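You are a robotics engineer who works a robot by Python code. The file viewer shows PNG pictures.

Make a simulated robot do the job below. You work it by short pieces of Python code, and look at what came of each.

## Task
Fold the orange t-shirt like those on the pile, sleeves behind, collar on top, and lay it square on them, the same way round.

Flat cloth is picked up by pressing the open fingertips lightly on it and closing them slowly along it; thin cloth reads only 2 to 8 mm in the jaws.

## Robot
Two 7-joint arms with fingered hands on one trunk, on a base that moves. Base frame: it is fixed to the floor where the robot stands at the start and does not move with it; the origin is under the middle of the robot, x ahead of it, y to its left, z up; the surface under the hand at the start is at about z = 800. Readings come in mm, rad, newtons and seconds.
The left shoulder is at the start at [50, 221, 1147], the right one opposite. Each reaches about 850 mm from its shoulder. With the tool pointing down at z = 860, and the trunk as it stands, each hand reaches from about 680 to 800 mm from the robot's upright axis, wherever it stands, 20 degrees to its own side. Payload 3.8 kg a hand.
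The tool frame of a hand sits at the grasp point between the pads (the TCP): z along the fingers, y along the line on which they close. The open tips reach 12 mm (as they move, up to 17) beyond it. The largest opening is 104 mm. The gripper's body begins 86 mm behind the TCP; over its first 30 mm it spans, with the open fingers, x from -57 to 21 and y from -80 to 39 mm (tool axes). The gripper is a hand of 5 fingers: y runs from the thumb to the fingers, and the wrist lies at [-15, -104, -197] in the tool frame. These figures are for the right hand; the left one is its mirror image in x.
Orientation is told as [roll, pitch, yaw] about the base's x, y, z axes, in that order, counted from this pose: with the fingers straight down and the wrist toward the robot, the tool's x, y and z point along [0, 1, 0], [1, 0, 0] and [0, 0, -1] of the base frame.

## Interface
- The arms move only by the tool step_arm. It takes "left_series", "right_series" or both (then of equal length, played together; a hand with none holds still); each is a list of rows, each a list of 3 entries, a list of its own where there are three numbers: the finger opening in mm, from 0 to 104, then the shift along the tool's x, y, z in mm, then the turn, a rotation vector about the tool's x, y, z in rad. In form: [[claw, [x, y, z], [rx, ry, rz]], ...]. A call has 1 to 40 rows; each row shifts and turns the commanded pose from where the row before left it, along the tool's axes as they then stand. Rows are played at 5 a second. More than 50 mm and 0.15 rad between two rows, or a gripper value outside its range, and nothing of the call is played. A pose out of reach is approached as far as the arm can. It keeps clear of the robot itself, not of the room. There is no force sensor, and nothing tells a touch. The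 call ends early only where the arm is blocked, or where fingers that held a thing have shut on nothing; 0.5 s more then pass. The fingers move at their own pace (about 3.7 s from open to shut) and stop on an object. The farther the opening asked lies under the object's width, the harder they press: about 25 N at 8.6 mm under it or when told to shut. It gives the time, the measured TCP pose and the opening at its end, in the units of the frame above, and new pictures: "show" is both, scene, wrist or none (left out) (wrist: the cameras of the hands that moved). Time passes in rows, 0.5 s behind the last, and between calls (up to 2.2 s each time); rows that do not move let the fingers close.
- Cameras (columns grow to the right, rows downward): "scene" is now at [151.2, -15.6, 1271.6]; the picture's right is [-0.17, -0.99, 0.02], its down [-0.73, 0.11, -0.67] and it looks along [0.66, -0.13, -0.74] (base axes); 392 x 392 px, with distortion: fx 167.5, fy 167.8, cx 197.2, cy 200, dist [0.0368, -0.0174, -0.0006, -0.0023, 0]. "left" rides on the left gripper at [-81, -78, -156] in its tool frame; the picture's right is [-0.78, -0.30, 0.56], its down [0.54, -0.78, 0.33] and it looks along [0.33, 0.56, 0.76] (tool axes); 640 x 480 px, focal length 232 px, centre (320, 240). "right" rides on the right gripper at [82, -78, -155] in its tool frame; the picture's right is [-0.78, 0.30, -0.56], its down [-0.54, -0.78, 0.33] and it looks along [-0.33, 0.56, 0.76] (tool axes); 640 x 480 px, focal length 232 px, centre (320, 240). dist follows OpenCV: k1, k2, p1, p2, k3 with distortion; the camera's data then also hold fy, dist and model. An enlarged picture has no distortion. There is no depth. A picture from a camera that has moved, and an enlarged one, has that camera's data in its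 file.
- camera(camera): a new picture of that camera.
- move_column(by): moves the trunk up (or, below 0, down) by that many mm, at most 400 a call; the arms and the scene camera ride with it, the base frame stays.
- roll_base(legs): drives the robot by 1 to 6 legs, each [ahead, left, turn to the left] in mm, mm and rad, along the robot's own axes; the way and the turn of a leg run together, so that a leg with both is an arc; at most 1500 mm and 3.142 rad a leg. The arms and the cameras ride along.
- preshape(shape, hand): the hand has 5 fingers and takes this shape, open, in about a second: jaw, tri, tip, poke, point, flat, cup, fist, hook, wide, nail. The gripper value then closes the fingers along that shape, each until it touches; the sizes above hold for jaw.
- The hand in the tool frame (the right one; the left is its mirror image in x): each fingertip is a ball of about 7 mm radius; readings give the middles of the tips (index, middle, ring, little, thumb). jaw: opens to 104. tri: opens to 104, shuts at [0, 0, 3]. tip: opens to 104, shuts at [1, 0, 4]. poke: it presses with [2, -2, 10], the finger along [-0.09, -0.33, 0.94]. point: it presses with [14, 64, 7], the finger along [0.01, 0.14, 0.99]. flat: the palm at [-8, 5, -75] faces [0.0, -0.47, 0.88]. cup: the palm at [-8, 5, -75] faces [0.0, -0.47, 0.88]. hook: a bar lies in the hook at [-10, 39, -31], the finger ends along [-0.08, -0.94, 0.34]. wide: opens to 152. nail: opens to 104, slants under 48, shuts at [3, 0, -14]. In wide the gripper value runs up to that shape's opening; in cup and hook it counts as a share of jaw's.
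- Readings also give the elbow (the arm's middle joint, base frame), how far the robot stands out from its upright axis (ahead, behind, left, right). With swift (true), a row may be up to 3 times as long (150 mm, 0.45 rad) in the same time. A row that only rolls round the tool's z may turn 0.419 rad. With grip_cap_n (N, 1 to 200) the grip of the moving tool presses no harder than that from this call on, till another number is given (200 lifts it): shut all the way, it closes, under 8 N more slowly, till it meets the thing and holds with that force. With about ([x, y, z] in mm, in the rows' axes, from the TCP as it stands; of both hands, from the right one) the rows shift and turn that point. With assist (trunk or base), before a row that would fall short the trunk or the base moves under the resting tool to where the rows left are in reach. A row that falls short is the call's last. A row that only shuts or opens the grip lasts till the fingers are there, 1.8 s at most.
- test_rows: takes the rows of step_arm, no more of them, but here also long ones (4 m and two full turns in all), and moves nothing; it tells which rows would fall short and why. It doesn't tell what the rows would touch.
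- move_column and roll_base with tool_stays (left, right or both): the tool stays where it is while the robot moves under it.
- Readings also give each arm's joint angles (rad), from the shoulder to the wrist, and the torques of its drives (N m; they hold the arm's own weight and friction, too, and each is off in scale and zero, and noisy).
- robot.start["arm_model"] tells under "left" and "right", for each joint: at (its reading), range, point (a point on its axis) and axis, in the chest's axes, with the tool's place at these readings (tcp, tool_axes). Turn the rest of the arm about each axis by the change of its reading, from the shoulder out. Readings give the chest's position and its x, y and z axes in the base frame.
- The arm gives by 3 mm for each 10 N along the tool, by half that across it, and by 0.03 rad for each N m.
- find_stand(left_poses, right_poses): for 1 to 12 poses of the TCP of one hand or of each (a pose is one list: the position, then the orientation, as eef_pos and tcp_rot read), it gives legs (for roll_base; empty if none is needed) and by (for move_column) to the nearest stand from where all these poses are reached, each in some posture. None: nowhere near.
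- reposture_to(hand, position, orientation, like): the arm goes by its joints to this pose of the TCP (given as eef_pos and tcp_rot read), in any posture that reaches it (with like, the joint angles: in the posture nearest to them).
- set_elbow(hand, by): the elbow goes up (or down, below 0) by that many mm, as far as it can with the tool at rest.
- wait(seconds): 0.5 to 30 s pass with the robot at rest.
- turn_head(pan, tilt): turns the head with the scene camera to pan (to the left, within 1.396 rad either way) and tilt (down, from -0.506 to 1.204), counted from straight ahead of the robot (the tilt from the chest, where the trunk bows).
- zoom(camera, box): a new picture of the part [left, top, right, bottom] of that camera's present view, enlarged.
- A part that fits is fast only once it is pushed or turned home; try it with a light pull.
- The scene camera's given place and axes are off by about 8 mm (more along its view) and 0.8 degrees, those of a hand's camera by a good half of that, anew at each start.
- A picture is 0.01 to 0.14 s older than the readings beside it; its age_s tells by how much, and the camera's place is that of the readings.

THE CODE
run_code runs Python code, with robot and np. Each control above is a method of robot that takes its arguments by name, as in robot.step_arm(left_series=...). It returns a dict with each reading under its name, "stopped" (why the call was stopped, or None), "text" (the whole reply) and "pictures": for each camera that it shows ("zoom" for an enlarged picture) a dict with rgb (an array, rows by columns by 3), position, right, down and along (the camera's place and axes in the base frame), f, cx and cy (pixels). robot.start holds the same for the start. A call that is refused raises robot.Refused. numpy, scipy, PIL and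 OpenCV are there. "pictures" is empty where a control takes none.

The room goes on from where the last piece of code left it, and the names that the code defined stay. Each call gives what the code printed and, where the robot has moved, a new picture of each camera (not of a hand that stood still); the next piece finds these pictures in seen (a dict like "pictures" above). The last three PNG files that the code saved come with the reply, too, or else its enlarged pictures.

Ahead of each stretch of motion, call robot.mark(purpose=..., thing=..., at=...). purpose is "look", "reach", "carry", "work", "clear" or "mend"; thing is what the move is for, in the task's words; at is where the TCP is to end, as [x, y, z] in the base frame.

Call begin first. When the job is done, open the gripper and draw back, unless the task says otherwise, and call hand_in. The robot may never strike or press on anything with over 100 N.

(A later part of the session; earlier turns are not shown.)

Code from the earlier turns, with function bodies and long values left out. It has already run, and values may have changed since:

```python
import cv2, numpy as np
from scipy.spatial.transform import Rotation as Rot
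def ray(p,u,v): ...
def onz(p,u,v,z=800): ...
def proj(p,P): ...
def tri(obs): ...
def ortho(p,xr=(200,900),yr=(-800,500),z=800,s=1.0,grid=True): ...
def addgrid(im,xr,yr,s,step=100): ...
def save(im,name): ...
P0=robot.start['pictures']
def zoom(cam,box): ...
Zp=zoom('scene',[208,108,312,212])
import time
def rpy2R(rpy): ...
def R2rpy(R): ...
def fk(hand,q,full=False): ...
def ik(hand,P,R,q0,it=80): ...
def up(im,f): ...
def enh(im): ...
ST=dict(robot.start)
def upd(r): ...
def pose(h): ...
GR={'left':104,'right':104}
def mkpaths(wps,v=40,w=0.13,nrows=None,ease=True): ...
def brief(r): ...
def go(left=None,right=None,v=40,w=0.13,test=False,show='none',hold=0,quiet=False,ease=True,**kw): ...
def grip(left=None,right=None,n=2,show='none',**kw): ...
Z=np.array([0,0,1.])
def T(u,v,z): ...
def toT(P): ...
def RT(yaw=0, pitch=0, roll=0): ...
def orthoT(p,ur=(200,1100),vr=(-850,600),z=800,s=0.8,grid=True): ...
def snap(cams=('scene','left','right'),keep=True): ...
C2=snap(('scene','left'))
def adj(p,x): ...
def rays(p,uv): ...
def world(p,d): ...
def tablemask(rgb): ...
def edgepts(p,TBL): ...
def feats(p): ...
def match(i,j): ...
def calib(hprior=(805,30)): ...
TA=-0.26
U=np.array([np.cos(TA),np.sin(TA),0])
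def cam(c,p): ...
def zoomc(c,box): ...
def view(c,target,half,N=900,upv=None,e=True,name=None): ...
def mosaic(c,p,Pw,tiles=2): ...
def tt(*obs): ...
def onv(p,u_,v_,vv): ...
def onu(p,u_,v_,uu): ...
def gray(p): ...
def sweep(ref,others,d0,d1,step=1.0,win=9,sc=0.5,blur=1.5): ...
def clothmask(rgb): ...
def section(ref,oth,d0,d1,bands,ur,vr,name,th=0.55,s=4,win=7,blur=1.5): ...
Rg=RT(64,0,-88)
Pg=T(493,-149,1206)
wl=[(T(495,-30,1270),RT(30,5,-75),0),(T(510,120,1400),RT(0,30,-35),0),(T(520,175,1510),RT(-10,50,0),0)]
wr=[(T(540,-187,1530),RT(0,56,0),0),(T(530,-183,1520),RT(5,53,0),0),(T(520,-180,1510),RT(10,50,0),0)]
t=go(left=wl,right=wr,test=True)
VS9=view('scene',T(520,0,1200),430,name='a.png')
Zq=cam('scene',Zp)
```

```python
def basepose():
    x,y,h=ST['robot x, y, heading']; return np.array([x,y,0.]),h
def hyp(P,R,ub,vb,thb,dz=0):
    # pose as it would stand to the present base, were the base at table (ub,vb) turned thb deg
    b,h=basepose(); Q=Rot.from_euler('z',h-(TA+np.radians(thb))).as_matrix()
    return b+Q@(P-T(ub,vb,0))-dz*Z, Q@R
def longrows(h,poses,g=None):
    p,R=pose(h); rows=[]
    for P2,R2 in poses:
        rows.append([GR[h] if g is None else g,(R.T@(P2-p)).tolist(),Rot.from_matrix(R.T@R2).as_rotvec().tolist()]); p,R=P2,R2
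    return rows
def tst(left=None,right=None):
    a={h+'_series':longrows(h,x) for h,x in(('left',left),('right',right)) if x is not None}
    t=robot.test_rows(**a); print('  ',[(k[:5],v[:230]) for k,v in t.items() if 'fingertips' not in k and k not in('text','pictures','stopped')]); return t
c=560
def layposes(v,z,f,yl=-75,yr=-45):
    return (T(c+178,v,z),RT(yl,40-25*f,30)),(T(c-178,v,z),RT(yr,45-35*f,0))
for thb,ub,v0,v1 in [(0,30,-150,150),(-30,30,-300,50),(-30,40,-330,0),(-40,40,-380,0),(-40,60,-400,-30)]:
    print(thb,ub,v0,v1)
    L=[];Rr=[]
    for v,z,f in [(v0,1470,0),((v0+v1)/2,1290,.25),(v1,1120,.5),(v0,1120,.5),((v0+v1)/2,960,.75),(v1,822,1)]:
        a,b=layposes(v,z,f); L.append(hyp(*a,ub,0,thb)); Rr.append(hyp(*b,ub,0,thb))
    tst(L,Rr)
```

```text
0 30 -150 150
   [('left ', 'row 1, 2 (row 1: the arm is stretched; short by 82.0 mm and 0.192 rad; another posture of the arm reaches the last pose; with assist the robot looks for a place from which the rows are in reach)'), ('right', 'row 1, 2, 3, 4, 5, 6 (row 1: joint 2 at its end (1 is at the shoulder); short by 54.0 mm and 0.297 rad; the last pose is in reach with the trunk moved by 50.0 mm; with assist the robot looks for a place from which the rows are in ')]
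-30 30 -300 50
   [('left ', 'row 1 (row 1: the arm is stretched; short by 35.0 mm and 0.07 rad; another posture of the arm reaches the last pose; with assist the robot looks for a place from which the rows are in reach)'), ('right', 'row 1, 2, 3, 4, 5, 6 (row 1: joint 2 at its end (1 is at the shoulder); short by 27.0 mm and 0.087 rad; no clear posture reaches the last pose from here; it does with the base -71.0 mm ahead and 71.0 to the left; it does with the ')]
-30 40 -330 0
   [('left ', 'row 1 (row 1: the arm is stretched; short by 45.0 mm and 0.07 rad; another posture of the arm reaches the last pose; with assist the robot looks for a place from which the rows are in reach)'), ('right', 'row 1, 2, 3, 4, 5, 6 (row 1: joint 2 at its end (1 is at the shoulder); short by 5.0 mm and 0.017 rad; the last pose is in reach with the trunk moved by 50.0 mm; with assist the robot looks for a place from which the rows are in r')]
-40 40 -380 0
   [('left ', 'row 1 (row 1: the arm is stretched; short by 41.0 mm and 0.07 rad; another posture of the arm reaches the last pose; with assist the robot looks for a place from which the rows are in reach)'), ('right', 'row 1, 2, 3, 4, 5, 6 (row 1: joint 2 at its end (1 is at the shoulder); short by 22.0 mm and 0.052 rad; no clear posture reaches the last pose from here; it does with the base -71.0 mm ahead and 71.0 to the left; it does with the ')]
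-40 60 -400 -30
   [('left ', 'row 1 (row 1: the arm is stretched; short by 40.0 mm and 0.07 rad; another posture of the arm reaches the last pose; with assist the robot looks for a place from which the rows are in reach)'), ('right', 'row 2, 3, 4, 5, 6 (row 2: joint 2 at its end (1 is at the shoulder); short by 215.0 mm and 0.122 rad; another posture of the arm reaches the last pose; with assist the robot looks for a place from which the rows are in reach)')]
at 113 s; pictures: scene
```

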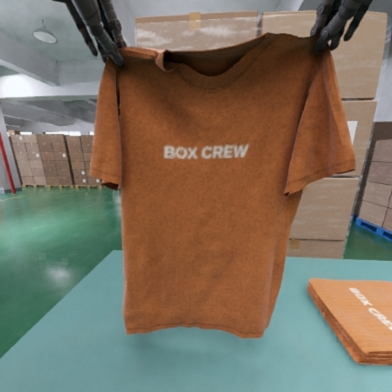

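```python
def relrows(h,poses,dz):
    return [(p-dz*Z,R) for p,R in poses]
for thb,ub,v0,v1 in [(0,30,-150,150),(-30,30,-300,50),(-30,40,-330,0),(-40,40,-380,0)]:
    print(thb,ub,v0,v1)
    L=[(T(520,176,1510-225),RT(-10,50)),(T(560,10,1470-225),RT(-10,50)),(T(560,10,1400-225),RT(-10,50))]
    Rr=[(T(520,-180,1510-225),RT(10,50)),(T(560,-345,1470-225),RT(10,50)),(T(560,-345,1400-225),RT(10,50))]
    for v,z,f,dz in [(v0,1470,0,225),((v0+v1)/2,1290,.25,225),(v1,1120,.5,225),(v0,1120,.5,50),((v0+v1)/2,960,.75,50),(v1,822,1,50)]:
        a,b=layposes(v,z,f); L.append(hyp(*a,ub,0,thb,dz)); Rr.append(hyp(*b,ub,0,thb,dz))
    tst(L,Rr)
```

```text
0 30 -150 150
   [('right', 'row 4, 5, 6, 7, 8, 9 (row 4: joint 4 at its end (1 is at the shoulder); short by 201.0 mm and 0.646 rad; another posture of the arm reaches the last pose; with assist the robot looks for a place from which the rows are in reach)')]
-30 30 -300 50
   [('right', 'row 6, 7, 9 (row 6: the arm would meet the other arm; short by 213.0 mm and 0.14 rad; no clear posture reaches the last pose from here; it does with the base 0.0 mm ahead and 100.0 to the left; it does with the tool turned by [0.1')]
-30 40 -330 0
   [('right', "row 6, 7 (row 6: the arm would meet the robot's body; short by 161.0 mm and 0.105 rad; the last pose is in reach with the trunk moved by 50.0 mm; with assist the robot looks for a place from which the rows are in reach)")]
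-40 40 -380 0
   [('right', "row 6, 7, 9 (row 6: the arm would meet the robot's body; short by 182.0 mm and 0.105 rad; no clear posture reaches the last pose from here; it does with the base -71.0 mm ahead and 71.0 to the left; it does with the tool turned by")]
at 113 s; pictures: scene
```

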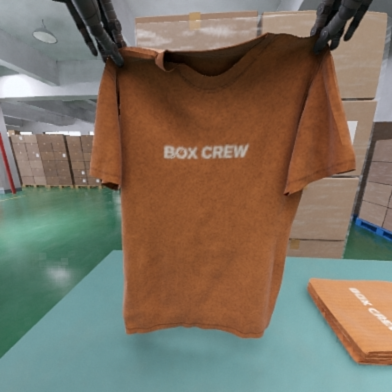

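```python
S=cam('scene',C2['scene'])
save(up(C2['scene']['rgb'][250:392],3),'a.png')
print('foot tip',toT(onz(S,120,302,30)).round(),'bar',toT(onz(S,108,298,30)).round(),toT(onz(S,42,279,30)).round())
print('right foot',toT(onz(S,353,308,30)).round(),toT(onz(S,391,300,30)).round())
print('base',[toT(onz(S,*a,z)).round().tolist() for a,z in [((165,313),250),((230,314),250),((143,330),200),((252,330),200)]])
print(tt((cam('scene',P0['scene']),119,309),(S,120,302)))
for thb,ub,v0,v1 in [(-30,40,-430,-100),(-20,40,-350,-20),(-20,40,-330,20)]:
  for yr in (-45,-25):
    print(thb,ub,v0,v1,yr)
    L=[(T(520,176,1510-200),RT(-10,50)),(T(560,10,1470-200),RT(-10,50))]
    Rr=[(T(520,-180,1510-200),RT(10,50)),(T(560,-345,1470-200),RT(10,50))]
    for v,z,f,dz in [(v0,1470,0,200),((v0+v1)/2,1290,.25,200),(v1,1120,.5,200),(v0,1120,.5,50),((v0+v1)/2,960,.75,50),(v1,822,1,50)]:
        a,b=layposes(v,z,f,yr=yr); L.append(hyp(*a,ub,0,thb,dz)); Rr.append(hyp(*b,ub,0,thb,dz))
    tst(L,Rr)
```

```text
foot tip [293. 494.  30.] bar [314. 577.  30.] [ 419. 1061.   30.]
right foot [ 293. -960.   30.] [  338. -1230.    30.]
base [[223.0, 166.0, 250.0], [226.0, -161.0, 250.0], [156.0, 273.0, 200.0], [167.0, -272.0, 200.0]]
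(array([306.1, 539.1, -84. ]), array([1.1, 1.1]))
-30 40 -430 -100 -45
   [('right', 'row 4, 5, 6, 7, 8 (row 4: joint 2, 6 at its end (1 is at the shoulder); short by 24.0 mm and 0.017 rad; another posture of the arm reaches the last pose; with assist the robot looks for a place from which the rows are in reach)')]
-30 40 -430 -100 -25
   [('right', 'row 4, 5, 6, 8 (row 4: joint 4 at its end (1 is at the shoulder); short by 123.0 mm and 0.087 rad; another posture of the arm reaches the last pose; with assist the robot looks for a place from which the rows are in reach)')]
-20 40 -350 -20 -45
   [('right', 'row 4, 5, 6, 7, 8 (row 4: joint 2, 4, 6 at its end (1 is at the shoulder); short by 91.0 mm and 0.052 rad; another posture of the arm reaches the last pose; with assist the robot looks for a place from which the rows are in reach)')]
-20 40 -350 -20 -25
   [('right', 'row 4, 5, 6, 7, 8 (row 4: joint 4 at its end (1 is at the shoulder); short by 227.0 mm and 0.14 rad; another posture of the arm reaches the last pose; with assist the robot looks for a place from which the rows are in reach)')]
-20 40 -330 20 -45
   [('right', 'row 4, 5, 6, 7, 8 (row 4: joint 2, 6 at its end (1 is at the shoulder); short by 126.0 mm and 0.07 rad; the last pose is in reach with the trunk moved by 50.0 mm; with assist the robot looks for a place from which the rows are in ')]
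-20 40 -330 20 -25
   [('right', 'row 4, 5, 6, 7, 8 (row 4: joint 4 at its end (1 is at the shoulder); short by 237.0 mm and 0.14 rad; another posture of the arm reaches the last pose; with assist the robot looks for a place from which the rows are in reach)')]
at 113 s; pictures: scene, a.png
```

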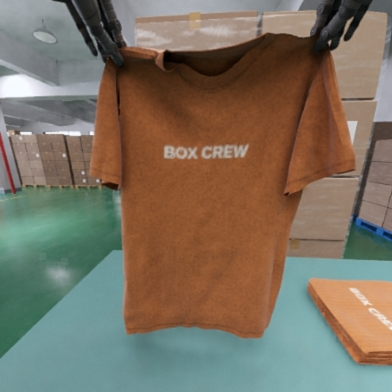

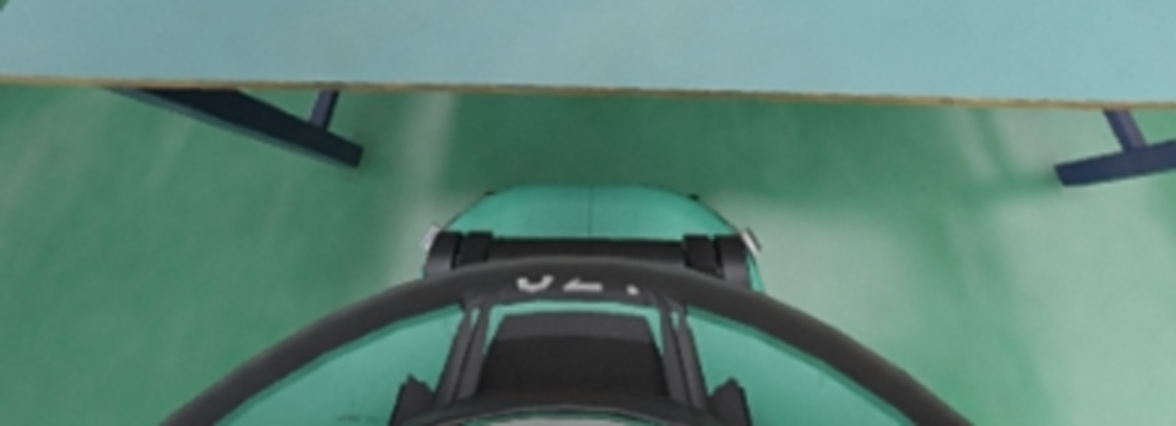

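```python
CH=np.array([11.1,0,1152.3]); CA=np.array(robot.start['chest axes']).T
def segd(a,b,c_,d):
    s=np.linspace(0,1,8)[:,None]; A=a+(b-a)*s; B=c_+(d-c_)*s
    return np.linalg.norm(A[:,None]-B[None],axis=2).min()
def bodyclear(pts,p):
    s=np.linspace(0,1,7)[:,None]; P=np.vstack([pts[3]+(pts[5]-pts[3])*s,pts[6]+(p-pts[6])*s])
    d=np.maximum(np.abs(P-np.array([0,0,-200]))-np.array([130,160,280]),0); d1=np.linalg.norm(d,axis=1).min()
    d2=np.linalg.norm(P-np.array([60,0,190]),axis=1).min()-130
    return min(d1,d2)-50
SEEDS=[[1.65,.77,-1.19,2.09,1.07,-1.68,1.2],[1.0,.6,-.5,1.8,1.0,-1.2,.8],[2.1,.6,-.9,1.55,.9,-1.2,.6],[1.3,.2,-1.2,1.9,0,-1.5,2.3],[.5,1.0,0,2.0,1.6,-1.2,.5],[1.5,.2,-1.4,1.6,.3,-1.3,1.5]]
def sols(h,P,R,ub=0,vb=0,thb=0,dz=0):
    Q=Rot.from_euler('z',-(TA+np.radians(thb))).as_matrix()
    Pc=CA.T@(Q@(P-T(ub,vb,0))-CH-dz*Z); Rc=CA.T@Q@R; out=[]
    for s in SEEDS:
        q,ok=ik(h,Pc,Rc,s,it=40)
        if ok and q[1]<1.57:
            p,r_,pts,ax=fk(h,q,True)
            if bodyclear(pts,p)>0: out.append((q,pts,p))
    return out
def both(a,b,**k):
    A=sols('left',*a,**k)
    if not A: return 'L'
    B=sols('right',*b,**k)
    if not B: return 'R'
    for q,pa,ta in A:
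        for q2,pb,tb in B:
            if min(segd(x,y,x2,y2) for x,y in[(pa[1],pa[3]),(pa[3],pa[5]),(pa[6],ta)] for x2,y2 in[(pb[1],pb[3]),(pb[3],pb[5]),(pb[6],tb)])>115: return '#'
    return 'x'
t0=time.time()
vs=list(range(250,-551,-50)); print(vs)
for thb,ub in [(0,0),(0,40),(-20,0),(-35,-20)]:
  for yr in(-45,-20):
    print(thb,ub,yr)
    for z,f,dz in [(1470,0,150),(1290,.25,150),(1120,.5,150),(1120,.5,0),(960,.75,0),(822,1,0)]:
        print('  ',z,dz,' '.join(both(*layposes(v,z,f,yr=yr),ub=ub,thb=thb,dz=dz) for v in vs))
print(time.time()-t0)
```

```text
[250, 200, 150, 100, 50, 0, -50, -100, -150, -200, -250, -300, -350, -400, -450, -500, -550]
0 0 -45
   1470 150 L R R R R R R L L L L L L L L L L
   1290 150 R R R R R R R R R R L L L L L L L
   1120 150 R R R R # # # # # L L L L L L L L
   1120 0 R R R R R R R R R L L L L L L L L
   960 0 R R R x # # # # # L L L L L L L L
   822 0 R R R # # # # L L L L L L L L L L
0 0 -20
   1470 150 L R R R R R R L L L L L L L L L L
   1290 150 R R R R R R R R R R L L L L L L L
   1120 150 R R R # # # # R R L L L L L L L L
   1120 0 R R R R R R R R R L L L L L L L L
   960 0 R R # # # # # R R L L L L L L L L
   822 0 R # # # # # # L L L L L L L L L L
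0 40 -45
   1470 150 R R R R R R R R R L L L L L L L L
   1290 150 R R R R R R R R R R R L L L L L L
   1120 150 R R R R R # # # R R R L L L L L L
   1120 0 R R R R R R R R R R R L L L L L L
   960 0 R R R R # # # # R R L L L L L L L
   822 0 R R R # # # # # # L L L L L L L L
0 40 -20
   1470 150 R R R R R R R R R L L L L L L L L
   1290 150 R R R R R R R R R R R L L L L L L
   1120 150 R R R R R R R R R R R L L L L L L
   1120 0 R R R R R R R R R R R L L L L L L
   960 0 R R x R R R R R R R L L L L L L L
   822 0 R R # # # # # # R L L L L L L L L
-20 0 -45
   1470 150 R R R R R R R R R R R L L L L L L
   1290 150 R R R R R R R R R R # # # L L L L
   1120 150 R R R R R R # # # # # # L L L L L
   1120 0 R R R R R R R R R R # # L L L L L
   960 0 R R R R R # # # # # # # L L L L L
   822 0 R R R R R # # # # # # L L L L L L
-20 0 -20
   1470 150 R R R R R R R R R R # L L L L L L
   1290 150 R R R R R R R R R R R R R L L L L
   1120 150 R R R R R R # # # R R R L L L L L
   1120 0 R R R R R R R R R R R R L L L L L
   960 0 R R R R R # # # # R R R L L L L L
   822 0 R R R # # # # # # # # L L L L L L
-35 -20 -45
   1470 150 R R R R R R R R R R R # # L L L L
   1290 150 R R R R R R R R R # # # # # L L L
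   1120 150 R R R R R R R # # # # # # # L L L
   1120 0 R R R R R R R R R # # # # # L L L
   960 0 R R R R R R # # # # # # # L L L L
   822 0 R R R R R R # # # # # # L L L L L
-35 -20 -20
   1470 150 R R R R R R R R R R # # # L L L L
   1290 150 R R R R R R R R R # # # # # L L L
   1120 150 R R R R R R R # # # # # # # L L L
   1120 0 R R R R R R R R R # # # # # L L L
   960 0 R R R R R R # # # # # # # L L L L
   822 0 R R R R # # # # # # # # L L L L L
34.97659754753113
at 113 s; pictures: none, as the robot has not moved
```

```python
def layposes(v,z,f,yl=-100,yr=-50,c=540):
    return (T(c+178,v,z),RT(yl,35-20*f,30)),(T(c-178,v,z),RT(yr,30-20*f,0))
vs=list(range(50,-601,-50)); print(vs)
for thb,ub in [(-40,-30),(-50,-30),(-50,10),(-60,-10)]:
  for dz in (60,140):
    print(thb,ub,dz)
    for z,f in [(1440,0),(1290,.25),(1120,.5),(960,.75),(822,1)]:
        print('  %4d'%z,' '.join(both(*layposes(v,z,f),ub=ub,thb=thb,dz=dz) for v in vs))
```

```text
[50, 0, -50, -100, -150, -200, -250, -300, -350, -400, -450, -500, -550, -600]
-40 -30 60
  1440 R R R R R R L L L L L L L L
  1290 R R R R R R # # # L L L L L
  1120 R R R # # # # # # L L L L L
   960 R R R # # # # # # L L L L L
   822 R R # # # # # L L L L L L L
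-40 -30 140
  1440 R R R R R R # # L L L L L L
  1290 R R R R R # # # # L L L L L
  1120 R R R # # # # # # L L L L L
   960 R R # # # # # # L L L L L L
   822 R R # # # L L L L L L L L L
-50 -30 60
  1440 R R R R R R # # L L L L L L
  1290 R R R R R R # # # # L L L L
  1120 R R R R # # # # # # # L L L
   960 R R R R # # # # # # L L L L
   822 R R R # # # # # # L L L L L
-50 -30 140
  1440 R R R R R R # # # L L L L L
  1290 R R R R R # # # # # # L L L
  1120 R R R R # # # # # # # L L L
   960 R R R # # # # # # # L L L L
   822 R R R # # # # L L L L L L L
-50 10 60
  1440 R R R R R R # # # L L L L L
  1290 R R R R R R R # # # # L L L
  1120 R R R R R # # # # # # # L L
   960 R R R R # # # # # # # L L L
   822 R R R # # # # # # # L L L L
-50 10 140
  1440 R R R R R R R # # # L L L L
  1290 R R R R R R R # # # # # L L
  1120 R R R R R # # # # # # # L L
   960 R R R R # # # # # # # L L L
   822 R R R # # # # # L L L L L L
-60 -10 60
  1440 R R R R R R R # # # L L L L
  1290 R R R R R R R # # # # # L L
  1120 R R R R R # # # # # # # L L
   960 R R R R # # # # # # # # L L
   822 R R R R # # # # # # L L L L
-60 -10 140
  1440 R R R R R R R # # # # L L L
  1290 R R R R R R # # # # # # L L
  1120 R R R R R # # # # # # # L L
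   960 R R R R # # # # # # # L L L
code5:30: RuntimeWarning: divide by zero encountered in scalar divide
  q=np.clip(q+dq*min(1,0.4/np.abs(dq).max()),lo,hi)
   822 R R R R # # # # # L L L L L
at 113 s; pictures: none, as the robot has not moved
```

```python
def track(h,Pc,Rc,q0,q2s):
    # follow the self-motion by driving joint 2
    q=np.array(q0,float); out=[]
    for t2 in q2s:
        q[1]=t2
        for k in range(60):
            p,r_,pts,axs=fk(h,q,True); e=np.r_[(Pc-p)/300,Rot.from_matrix(Rc@r_.T).as_rotvec()]
            J=np.vstack([np.cross(axs,p-pts).T/300,axs.T]); J[:,1]=0
            dq=J.T@np.linalg.solve(J@J.T+0.0005*np.eye(6),e); q=q+dq*min(1,0.3/(np.abs(dq).max()+1e-9))
        out.append((np.round(q,2).tolist(),round(float(np.linalg.norm(e)*300),1),(CH+CA@pts[3]).round().tolist()))
    return out
for y in(-300,-330,-360,-390):
    Pc=CA.T@(np.array([510,y,1390])-CH); Rc=CA.T@Rot.from_euler('z',-TA).as_matrix()@RT(10,65)
    print(y)
    for o in track('right',Pc,Rc,ST['right_joint angles'],[2.0,1.75,1.571,1.3,1.0]): print('  ',o)
```

```text
-300
   ([0.68, 2.0, 0.04, 2.1, 0.85, -0.34, 1.29], 0.0, [13.0, -486.0, 1267.0])
   ([0.54, 1.75, 0.29, 2.1, 0.99, -0.53, 0.96], 0.0, [53.0, -507.0, 1213.0])
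   ([0.09, 1.57, 0.8, 2.14, 1.01, -0.62, 0.8], 14.2, [72.0, -513.0, 1167.0])
   ([1.17, 1.3, -0.15, 2.1, 0.98, -0.85, 0.62], 0.0, [136.0, -501.0, 1130.0])
   ([1.13, 1.0, 0.03, 2.1, 0.9, -1.07, 0.43], 0.0, [198.0, -467.0, 1085.0])
-330
   ([0.77, 2.0, -0.08, 2.05, 0.99, -0.26, 1.12], 0.0, [4.0, -488.0, 1261.0])
   ([0.8, 1.75, 0.02, 2.05, 1.12, -0.46, 0.81], 0.0, [42.0, -508.0, 1206.0])
   ([0.76, 1.57, 0.14, 2.06, 1.12, -0.6, 0.67], 2.7, [72.0, -513.0, 1167.0])
   ([1.01, 1.3, 0.03, 2.05, 1.07, -0.83, 0.5], 0.0, [129.0, -503.0, 1119.0])
   ([1.07, 1.0, 0.13, 2.05, 0.98, -1.06, 0.33], 0.0, [192.0, -469.0, 1077.0])
-360
   ([0.84, 2.0, -0.18, 2.0, 1.24, -0.2, 0.84], 0.0, [-3.0, -489.0, 1255.0])
   ([1.0, 1.75, -0.2, 2.0, 1.29, -0.42, 0.62], 0.0, [34.0, -509.0, 1199.0])
   ([1.22, 1.57, -0.31, 1.98, 1.25, -0.59, 0.52], 6.8, [72.0, -513.0, 1167.0])
   ([0.88, 1.3, 0.17, 2.0, 1.17, -0.8, 0.38], 0.0, [121.0, -504.0, 1113.0])
   ([1.02, 1.0, 0.21, 2.0, 1.05, -1.05, 0.23], 0.0, [187.0, -470.0, 1072.0])
-390
   ([0.89, 2.0, -0.26, 1.93, 1.68, -0.16, 0.38], 0.0, [-7.0, -490.0, 1250.0])
   ([1.15, 1.75, -0.36, 1.93, 1.48, -0.39, 0.39], 0.0, [30.0, -510.0, 1193.0])
   ([1.47, 1.57, -0.56, 1.88, 1.4, -0.58, 0.34], 13.9, [72.0, -513.0, 1168.0])
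   ([0.79, 1.3, 0.28, 1.93, 1.27, -0.79, 0.25], 0.0, [116.0, -505.0, 1108.0])
   ([1.0, 1.0, 0.27, 1.93, 1.12, -1.05, 0.12], 0.0, [183.0, -471.0, 1069.0])
at 113 s; pictures: none, as the robot has not moved
```

```python
robot.mark(purpose='carry',thing='orange t-shirt',at=T(510,-340,1500).tolist())
r=upd(robot.move_column(by=110,tool_stays='both')); brief(r); print(ST['chest position'],ST['chest axes'],ST['trunk travel left (down, up)'])
def chest(): return np.array(ST['chest position']),np.array(ST['chest axes']).T
cp,ca=chest()
best=[]
for v in range(-280,-420,-10):
    o=track('right',ca.T@(T(510,v,1500)-cp),ca.T@RT(15,65),ST['right_joint angles'],[2.0,1.75,1.571])[-1]; best.append((o[1],v,o[0]))
print(sorted(best)[:3])
```

```text
t=115.8 stopped=None
 left T[521.2, 176.3, 1508.4] rot [-0.005, -0.872, -0.424] grip 0.0 q [1.7, 0.82, -0.7, 1.89, 0.84, -1.33, 0.68]
 right T[519.5, -179.3, 1509.4] rot [0.004, -0.869, -0.089] grip 0.0 q [-0.32, 2.14, 1.09, 1.9, 1.21, -0.82, 1.02]
[-17.0, 4.4, 1263.0] [[0.9683, -0.2464, -0.0415], [0.2466, 0.9691, 0.0], [0.0403, -0.0102, 0.9991]] [-335.0, 121.0]
[(0.2, -380, [0.73, 1.57, 0.01, 1.84, 1.59, -0.46, 0.16]), (1.4, -390, [0.81, 1.57, -0.07, 1.81, 1.65, -0.47, 0.09]), (2.0, -370, [0.63, 1.57, 0.1, 1.87, 1.53, -0.46, 0.23])]
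at 116 s; pictures: scene
```

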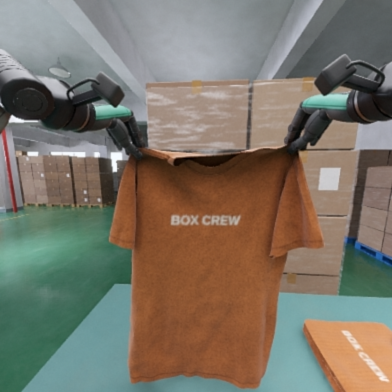

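```python
CH=np.array([toT(cp)[0],0,cp[2]]); CA=Rot.from_euler('y',0.0415).as_matrix()
for uu,yw,pt in[(440,-5,60),(440,-5,45),(420,-10,45)]:
    best=[]
    for v in range(-240,-420,-10):
        o=track('right',ca.T@(T(uu,v,1500)-cp),ca.T@RT(yw,pt),ST['right_joint angles'],[2.0,1.75,1.571])[-1]; best.append((o[1],v,o[0]))
    print(uu,yw,pt,sorted(best)[:2])
vs=list(range(100,-451,-50)); print(vs)
for thb,ub in [(-50,-10),(-45,0),(-25,10)]:
    print(thb,ub)
    for z,f in [(1450,0),(1290,.25),(1120,.5),(960,.75),(822,1)]:
        print('  %4d'%z,' '.join(both(*layposes(v,z,f),ub=ub,thb=thb,dz=0) for v in vs))
```

```text
440 -5 60 [(2.1, -350, [1.06, 1.57, -0.1, 2.19, 0.97, -1.04, 0.82]), (2.3, -340, [0.83, 1.57, 0.12, 2.22, 0.95, -1.04, 0.85])]
440 -5 45 [(16.8, -410, [0.09, 1.57, 0.94, 1.96, 1.29, -1.17, 0.48]), (19.3, -400, [-0.05, 1.57, 1.08, 1.99, 1.28, -1.17, 0.51])]
420 -10 45 [(14.0, -410, [0.29, 1.57, 0.79, 2.02, 1.22, -1.28, 0.57]), (17.0, -400, [0.12, 1.57, 0.95, 2.05, 1.21, -1.28, 0.59])]
[100, 50, 0, -50, -100, -150, -200, -250, -300, -350, -400, -450]
-50 -10
  1450 R R R R R R # # # L L L
  1290 R R R R R R # # # # # L
  1120 R R R R # # # # # # # L
   960 R R R R # # # # # # L L
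   822 R R R R # # # # L L L L
-45 0
  1450 R R R R R R # # # L L L
  1290 R R R R R R # # # # # L
  1120 R R R R # # # # # # # L
   960 R R R R # # # # # # L L
   822 R R R # # # # # L L L L
-25 10
  1450 R R R R R L L L L L L L
  1290 R R R R R R # # L L L L
  1120 R R R # # # # # # L L L
   960 R R R # # # # L L L L L
   822 R R # # L L L L L L L L
at 116 s; pictures: none, as the robot has not moved
```

```python
wl=[(T(590,70,1505),RT(-28,50,0),0),(T(644,-54,1500),RT(-50,48,10),0)]
wr=[(T(482,-268,1505),RT(3,55,0),0),(T(440,-345,1500),RT(-5,60,0),0)]
t=go(left=wl,right=wr,test=True,v=30)
if 'every row is in reach' in t:
    r=go(left=wl,right=wr,v=30)
    print(ST['right_elbow'],toT(ST['right_elbow']))
    if ST['right_joint angles'][1]>1.45:
        r=upd(robot.set_elbow(hand='right',by=-float(ST['right_elbow'][2]-1200))); brief(r); print(r['text'][:300],toT(ST['right_elbow']))
```

```text
10 rows; [('every row is in reach', '')]
t=119.3 stopped=None
 left T[641.7, -55.8, 1500.2] rot [0.169, -0.836, -1.135] grip 0.0 q [1.78, 0.18, -0.8, 1.05, 1.18, -0.86, -0.04]
 right T[439.1, -344.9, 1499.7] rot [0.0, -1.051, -0.351] grip 0.0 q [-0.09, 1.57, 1.04, 2.21, 0.96, -1.04, 0.84]
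[-88.0, -507.0, 1285.1] [  45.2975 -512.5828 1285.1   ]
t=122.0 stopped=None
 left T[641.3, -56.0, 1500.5] rot [0.169, -0.836, -1.135] grip 0.0 q [1.78, 0.18, -0.8, 1.05, 1.18, -0.85, -0.04]
 right T[439.0, -345.5, 1500.0] rot [-0.003, -1.054, -0.347] grip 0.0 q [1.07, 0.92, 0.14, 2.22, 0.7, -1.47, 0.42]
time_s: 122.0
left_eef_pos: [605.3, -219.0, 1500.5]
left_tcp_rot: [0.169, -0.836, -1.135]
left_grip_width: 0.0
left_shape: jaw
left_fingertips: [[-6.7, 7.6, 5.1], [9.2, 1.1, 4.8], [28.6, 0.0, -0.8], [43.4, 0.6, -13.6], [-1.7, -7.1, 3.9]]
left_joint angles: [1.78, 0.178, -0.801, 1.054, 1.178, -0.853, [ 190.2744 -454.2516 1200.    ]
at 122 s; pictures: scene, right, left
```

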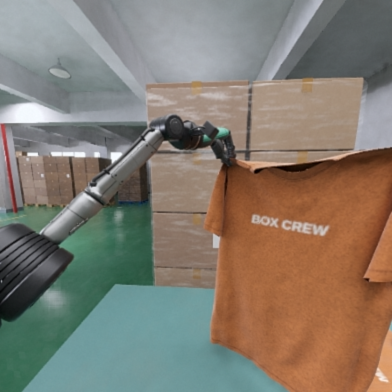

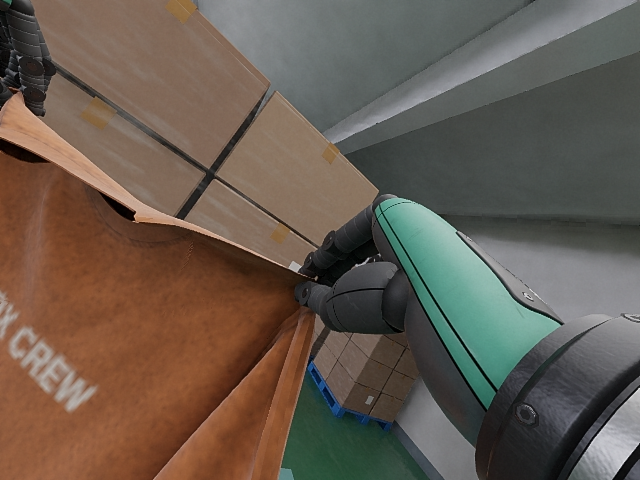

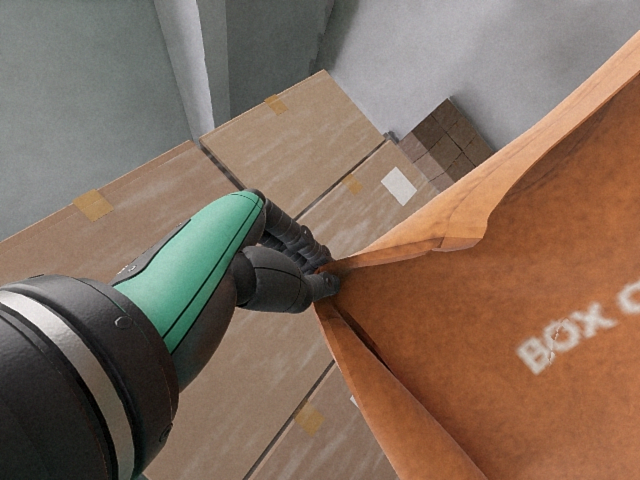

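```python
for thb,ub,path in [(-45,0,[(-310,1470,0),(-280,1425,0),(-200,1320,.2),(-120,1200,.4)]),(-45,0,[(-310,1470,0),(-120,1200,.4),(-330,1150,.5),(-200,990,.75),(-70,822,1)]),(-30,0,[(-250,1150,.5),(-130,990,.75),(-10,822,1)])]:
    L=[hyp(*pose('left'),ub,0,thb)];Rr=[hyp(*pose('right'),ub,0,thb)]
    for v,z,f in path:
        a,b=layposes(v,z,f); L.append(hyp(*a,ub,0,thb)); Rr.append(hyp(*b,ub,0,thb))
    print(thb,ub); tst(L,Rr)
```

```text
-45 0
   [('left ', 'row 2 (row 2: the arm is stretched; short by 6.0 mm and 0.017 rad; another posture of the arm reaches the last pose; with assist the robot looks for a place from which the rows are in reach)')]
-45 0
   [('left ', 'row 2 (row 2: the arm is stretched; short by 6.0 mm and 0.017 rad; another posture of the arm reaches the last pose; with assist the robot looks for a place from which the rows are in reach)')]
-30 0
   [('every', '')]
at 124 s; pictures: scene
```

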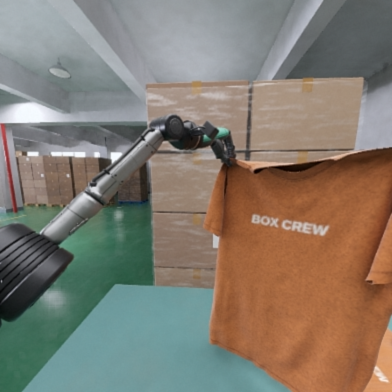

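```python
def baseT():
    b,h=basepose(); return toT(b)[:2].round(1).tolist()+[round(float(np.degrees(h-TA)),1)]
def leg_to(ub,vb,thb):
    b,h=basepose(); d=Rot.from_euler('z',-h).apply(T(ub,vb,0)-b); dt=TA+np.radians(thb)-h
    k=np.sinc(dt/2/np.pi); d=Rot.from_euler('z',-dt/2).apply(d)/k
    return [float(d[0]),float(d[1]),float(dt)]
def drive(ub,vb,thb,**kw):
    r=upd(robot.roll_base(legs=[leg_to(ub,vb,thb)],**kw)); brief(r); print('base',baseT(),ST['stands out']); return r
robot.mark(purpose='carry',thing='orange t-shirt',at=T(540,-320,1480).tolist())
r=drive(5,-15,-45,tool_stays='both')
def arcpose(ang,cu,cv,z,half=177.5): # ang: 0 = hands side by side along v, 90 = left hand far
    d=np.array([np.sin(np.radians(ang)),np.cos(np.radians(ang))])*half
    return T(cu+d[0],cv+d[1],z),T(cu-d[0],cv-d[1],z)
a1,b1=arcpose(62,540,-260,1495); a2,b2=arcpose(90,540,-315,1485)
wl=[(a1,RT(-72,42,20),0),(a2,RT(-92,35,30),0)]; wr=[(b1,RT(-28,45,0),0),(b2,RT(-50,30,0),0)]
t=go(left=wl,right=wr,test=True,v=28)
if 'every row is in reach' in t:
    r=go(left=wl,right=wr,v=28)
    r=upd(robot.turn_head(pan=0.35,tilt=0.5))
```

```text
t=131.5 stopped=None
 left T[642.1, -55.5, 1500.8] rot [0.176, -0.838, -1.145] grip 0.0 q [1.54, 1.37, -0.52, 1.82, 1.19, -1.15, 0.27]
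 right T[439.5, -345.0, 1500.0] rot [-0.005, -1.049, -0.351] grip 0.0 q [1.43, 0.17, -0.56, 1.7, 0.62, -1.02, 0.42]
base [5.9, -16.0, -44.5] [570.0, 390.0, 570.0, 350.0]
11 rows; [('every row is in reach', '')]
t=134.9 stopped=None
 left T[717.6, -315.6, 1484.2] rot [0.526, -0.616, -1.867] grip 0.0 q [1.9, 0.48, -0.7, 0.63, 1.3, -1.05, -0.8]
 right T[362.8, -316.4, 1484.2] rot [-0.002, -0.522, -1.133] grip 0.0 q [2.13, 0.13, -1.07, 1.48, 0.83, -1.9, 1.11]
at 136 s; pictures: scene, right, left
```

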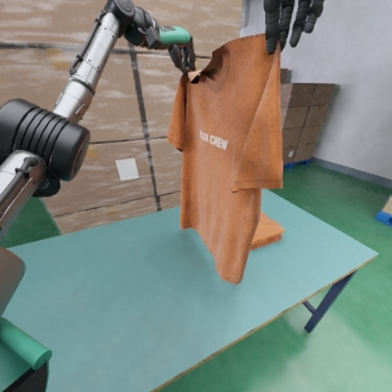

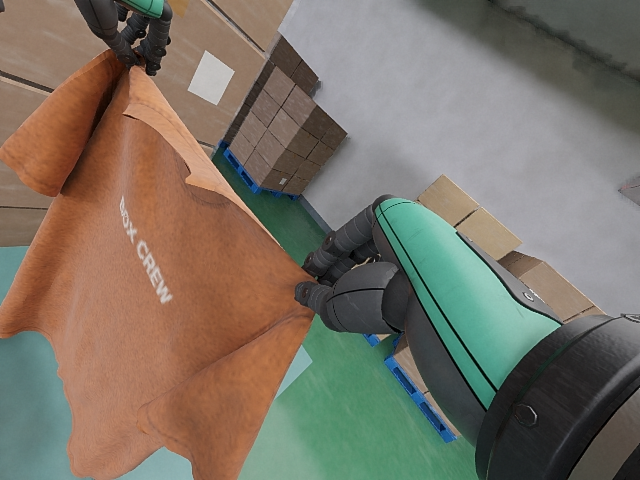

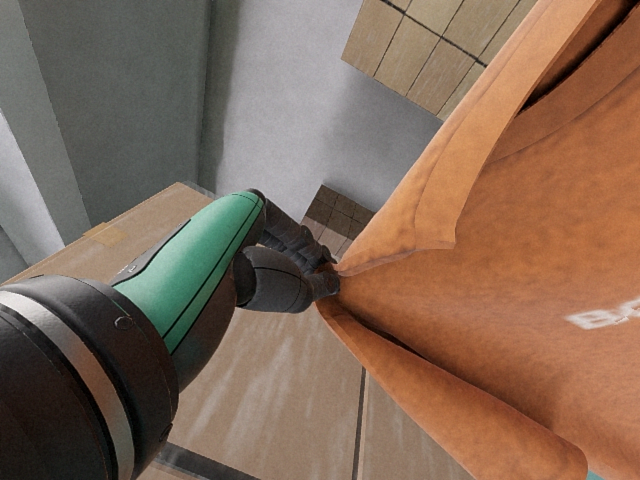

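```python
VSa=view('scene',T(540,-300,950),330,name='a.png')
VRa=view('right',T(540,-300,1000),330,name='b.png',upv=U)
```

```text
at 137 s; pictures: a.png, b.png
```

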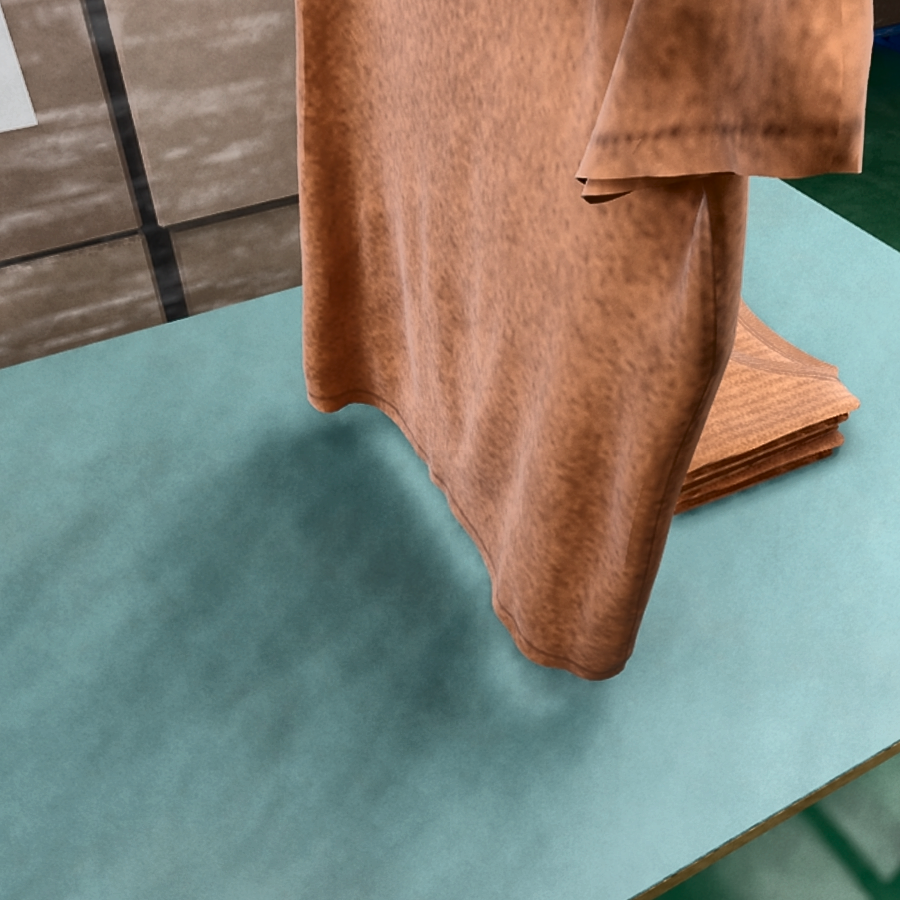

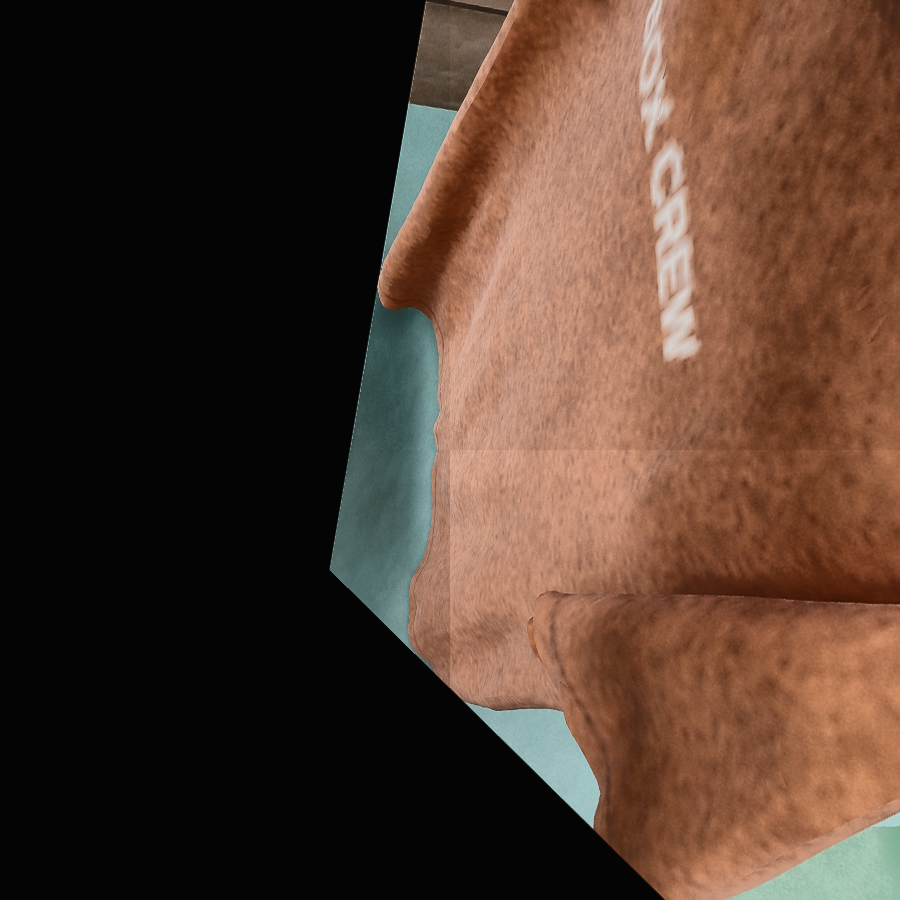

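```python
print(tt((VSa,322,410),(VRa,385,305)),tt((VSa,432,472),(VRa,435,432)),tt((VSa,495,600),(VRa,410,600)),tt((VSa,577,180),(VRa,542,595)))
path=[(-290,1445,0),(-240,1385,.1),(-135,1250,.35)]
wl=[(*layposes(v,z,f,yl=-100)[0],0) for v,z,f in path]; wr=[(*layposes(v,z,f)[1],0) for v,z,f in path]
t=go(left=wl,right=wr,test=True,v=25)
```

```text
(array([ 734.2, -269.8,  851.6]), array([1.6, 1.6])) (array([ 605. , -318. ,  861.8]), array([0.9, 0.9])) (array([ 449.3, -291.7,  881.7]), array([2.7, 2.7])) (array([ 396.1, -284.6, 1233.6]), array([0.3, 0.3]))
13 rows; [('every row is in reach', '')]
at 137 s; pictures: scene
```

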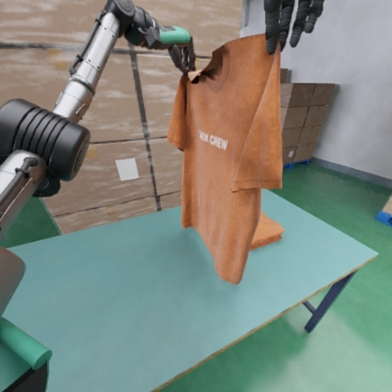

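```python
path=[(-295,1438,0),(-215,1405,.1),(-140,1300,.3)]
wl=[(*layposes(v,z,f,yl=-100)[0],0) for v,z,f in path]; wr=[(*layposes(v,z,f)[1],0) for v,z,f in path]
t=go(left=wl,right=wr,test=True,v=32)
if 'every row is in reach' in t:
    robot.mark(purpose='work',thing='orange t-shirt',at=wl[-1][0].tolist())
    r=go(left=wl,right=wr,v=32)
    VSa=view('scene',T(540,-250,900),330,name='a.png')
```

```text
10 rows; [('every row is in reach', '')]
t=139.6 stopped=None
 left T[718.2, -138.3, 1301.3] rot [0.522, -0.504, -2.007] grip 0.0 q [1.1, 1.14, -0.38, 1.39, 1.75, -1.09, -0.97]
 right T[362.1, -139.4, 1299.3] rot [0.002, -0.42, -1.134] grip 0.0 q [2.52, -0.11, -1.58, 1.74, 1.44, -1.68, 1.9]
at 140 s; pictures: scene, right, left, a.png
```

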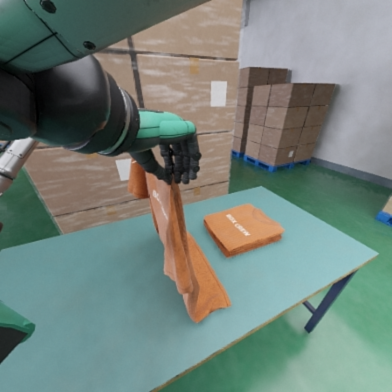

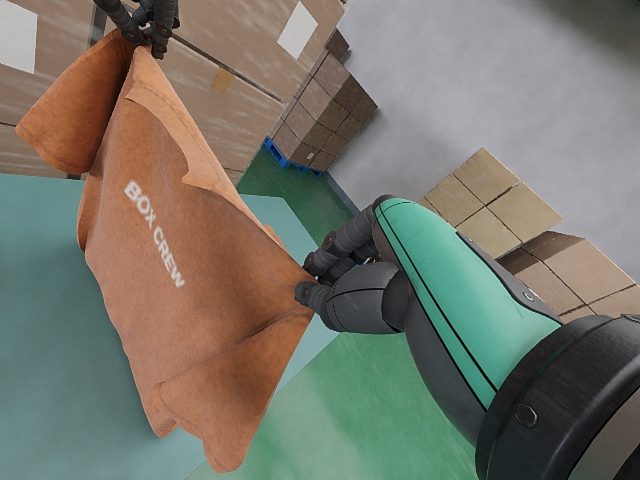

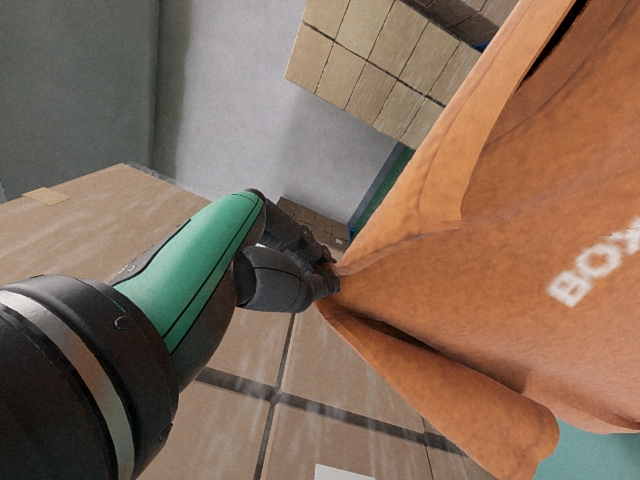

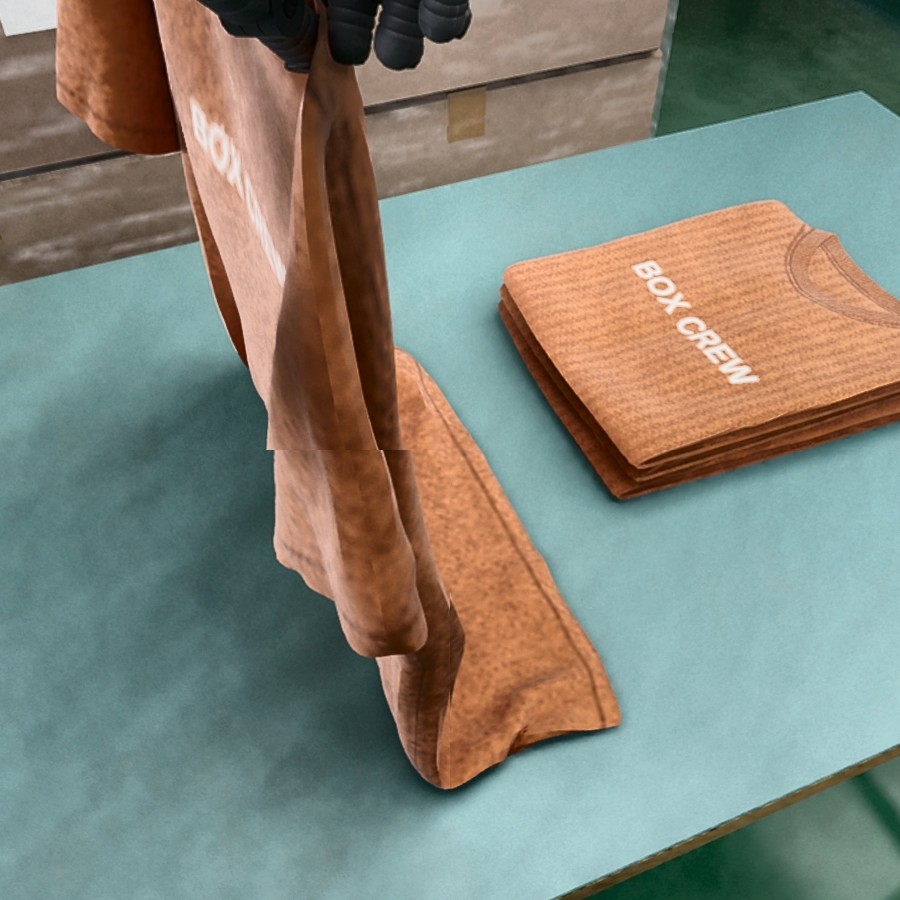

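```python
print([toT(onz(VSa,*a,812)).round().tolist() for a in [(620,725),(410,355),(540,555),(445,788),(622,498)]])
r=drive(0,190,-42,tool_stays='both')
path=[(-20,1185,.45),(105,1065,.6)]
wl=[(*layposes(v,z,f,yl=-100)[0],0) for v,z,f in path]; wr=[(*layposes(v,z,f)[1],0) for v,z,f in path]
t=go(left=wl,right=wr,test=True,v=30)
if 'every row is in reach' in t:
    r=go(left=wl,right=wr,v=30)
    VSa=view('scene',T(540,-100,850),380,name='a.png')
```

```text
[[336.0, -291.0, 812.0], [740.0, -292.0, 812.0], [485.0, -303.0, 812.0], [341.0, -164.0, 812.0], [511.0, -391.0, 812.0]]
t=146.8 stopped=None
 left T[718.9, -139.0, 1301.1] rot [0.52, -0.502, -2.004] grip 0.0 q [1.52, 0.49, -0.64, 0.8, 1.41, -0.98, -1.01]
 right T[362.3, -140.2, 1299.9] rot [0.0, -0.415, -1.136] grip 0.0 q [2.41, 0.4, -1.82, 1.9, 1.22, -1.44, 1.64]
base [3.1, 191.1, -42.4] [780.0, 360.0, 410.0, 370.0]
13 rows; [('every row is in reach', '')]
t=149.9 stopped=None
 left T[717.6, 104.8, 1064.9] rot [0.522, -0.409, -2.002] grip 0.0 q [0.44, 1.13, -0.23, 1.45, 1.92, -0.78, -1.38]
 right T[362.7, 105.1, 1064.4] rot [0.004, -0.312, -1.135] grip 0.0 q [1.68, -0.29, -1.72, 1.79, 0.81, -1.96, 2.12]
at 150 s; pictures: scene, right, left, a.png
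```

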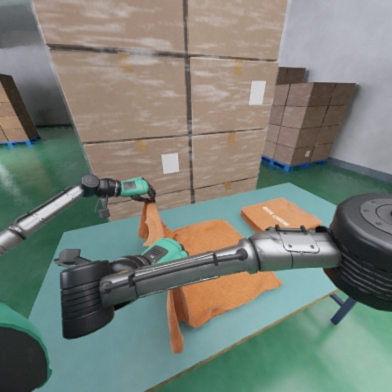

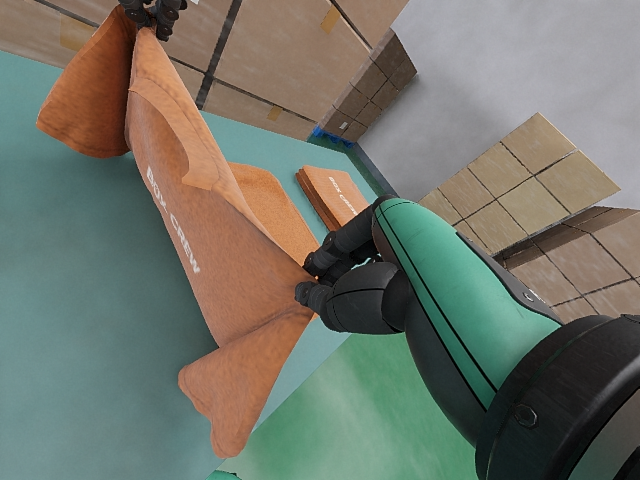

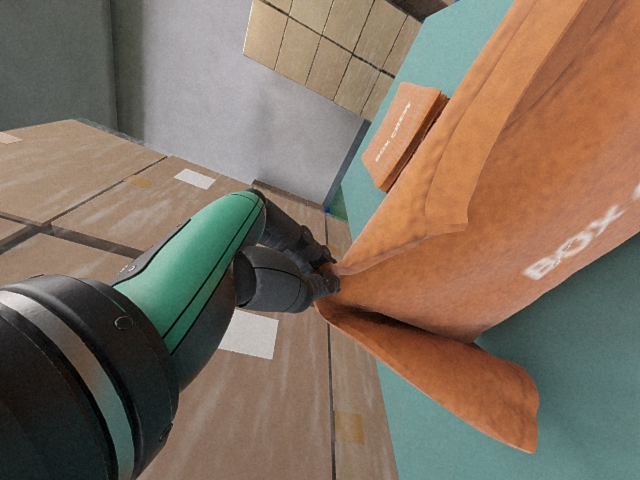

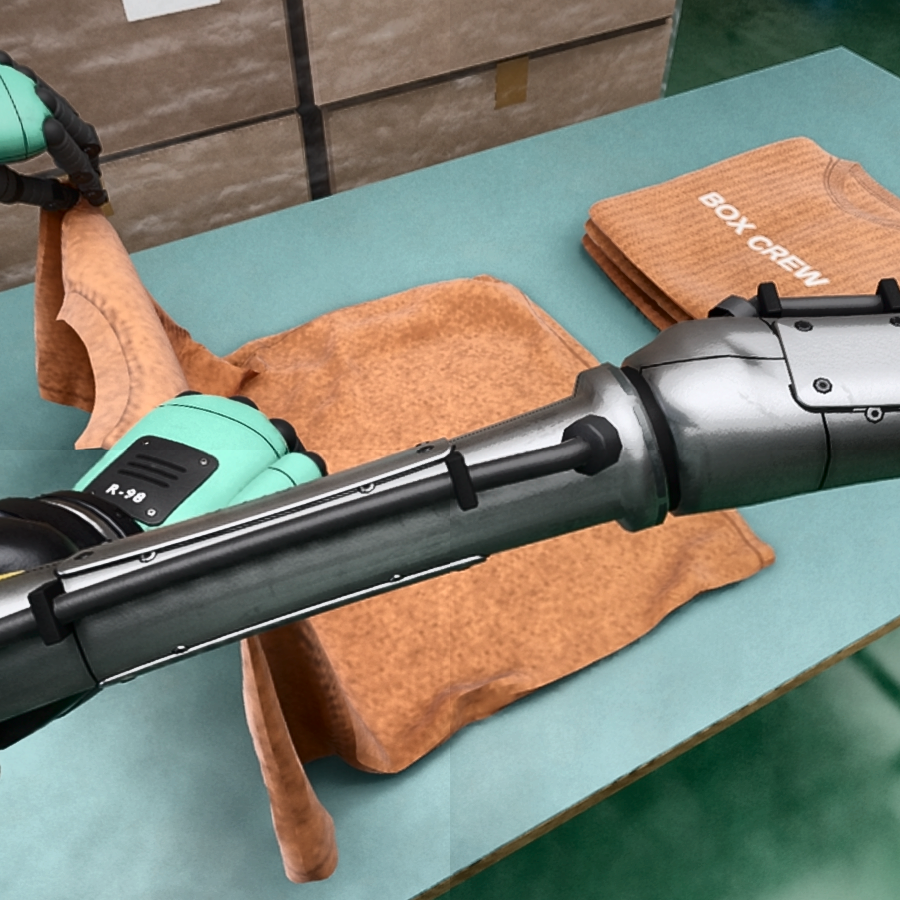

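```python
print([toT(onz(VSa,*a,812)).round().tolist() for a in [(775,560),(490,277),(390,772),(225,355)]])
for thb,ub,vb in [(-15,0,290),(-20,-5,300),(-10,10,270)]:
  for yl in(-85,-70):
    L=[hyp(*pose('left'),ub,vb,thb)];Rr=[hyp(*pose('right'),ub,vb,thb)]
    for v,z,f,y in [(175,990,.7,-95),(280,890,.9,(yl-95)/2),(345,826,1,yl)]:
        a,b=layposes(v,z,f,yl=y); L.append(hyp(*a,ub,vb,thb)); Rr.append(hyp(*b,ub,vb,thb))
    print(thb,ub,vb,yl); tst(L,Rr)
```

```text
[[338.0, -291.0, 812.0], [768.0, -274.0, 812.0], [331.0, 61.0, 812.0], [787.0, 20.0, 812.0]]
-15 0 290 -85
   [('left ', 'row 1 (row 1: the arm is stretched; short by 6.0 mm and 0.0 rad; another posture of the arm reaches the last pose; with assist the robot looks for a place from which the rows are in reach)')]
-15 0 290 -70
   [('left ', 'row 1 (row 1: the arm is stretched; short by 6.0 mm and 0.0 rad; another posture of the arm reaches the last pose; with assist the robot looks for a place from which the rows are in reach)')]
-20 -5 300 -85
   [('right', "row 4 (row 4: the arm would meet the robot's body; short by 9.0 mm and 0.0 rad; the last pose is in reach with the trunk moved by -50.0 mm; with assist the robot looks for a place from which the rows are in reach)")]
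-20 -5 300 -70
   [('right', "row 4 (row 4: the arm would meet the robot's body; short by 9.0 mm and 0.0 rad; the last pose is in reach with the trunk moved by -50.0 mm; with assist the robot looks for a place from which the rows are in reach)")]
-10 10 270 -85
   [('left ', 'row 1 (row 1: the arm is stretched; short by 11.0 mm and 0.017 rad; another posture of the arm reaches the last pose; with assist the robot looks for a place from which the rows are in reach)')]
-10 10 270 -70
   [('left ', 'row 1 (row 1: the arm is stretched; short by 11.0 mm and 0.017 rad; another posture of the arm reaches the last pose; with assist the robot looks for a place from which the rows are in reach)')]
at 152 s; pictures: scene
```

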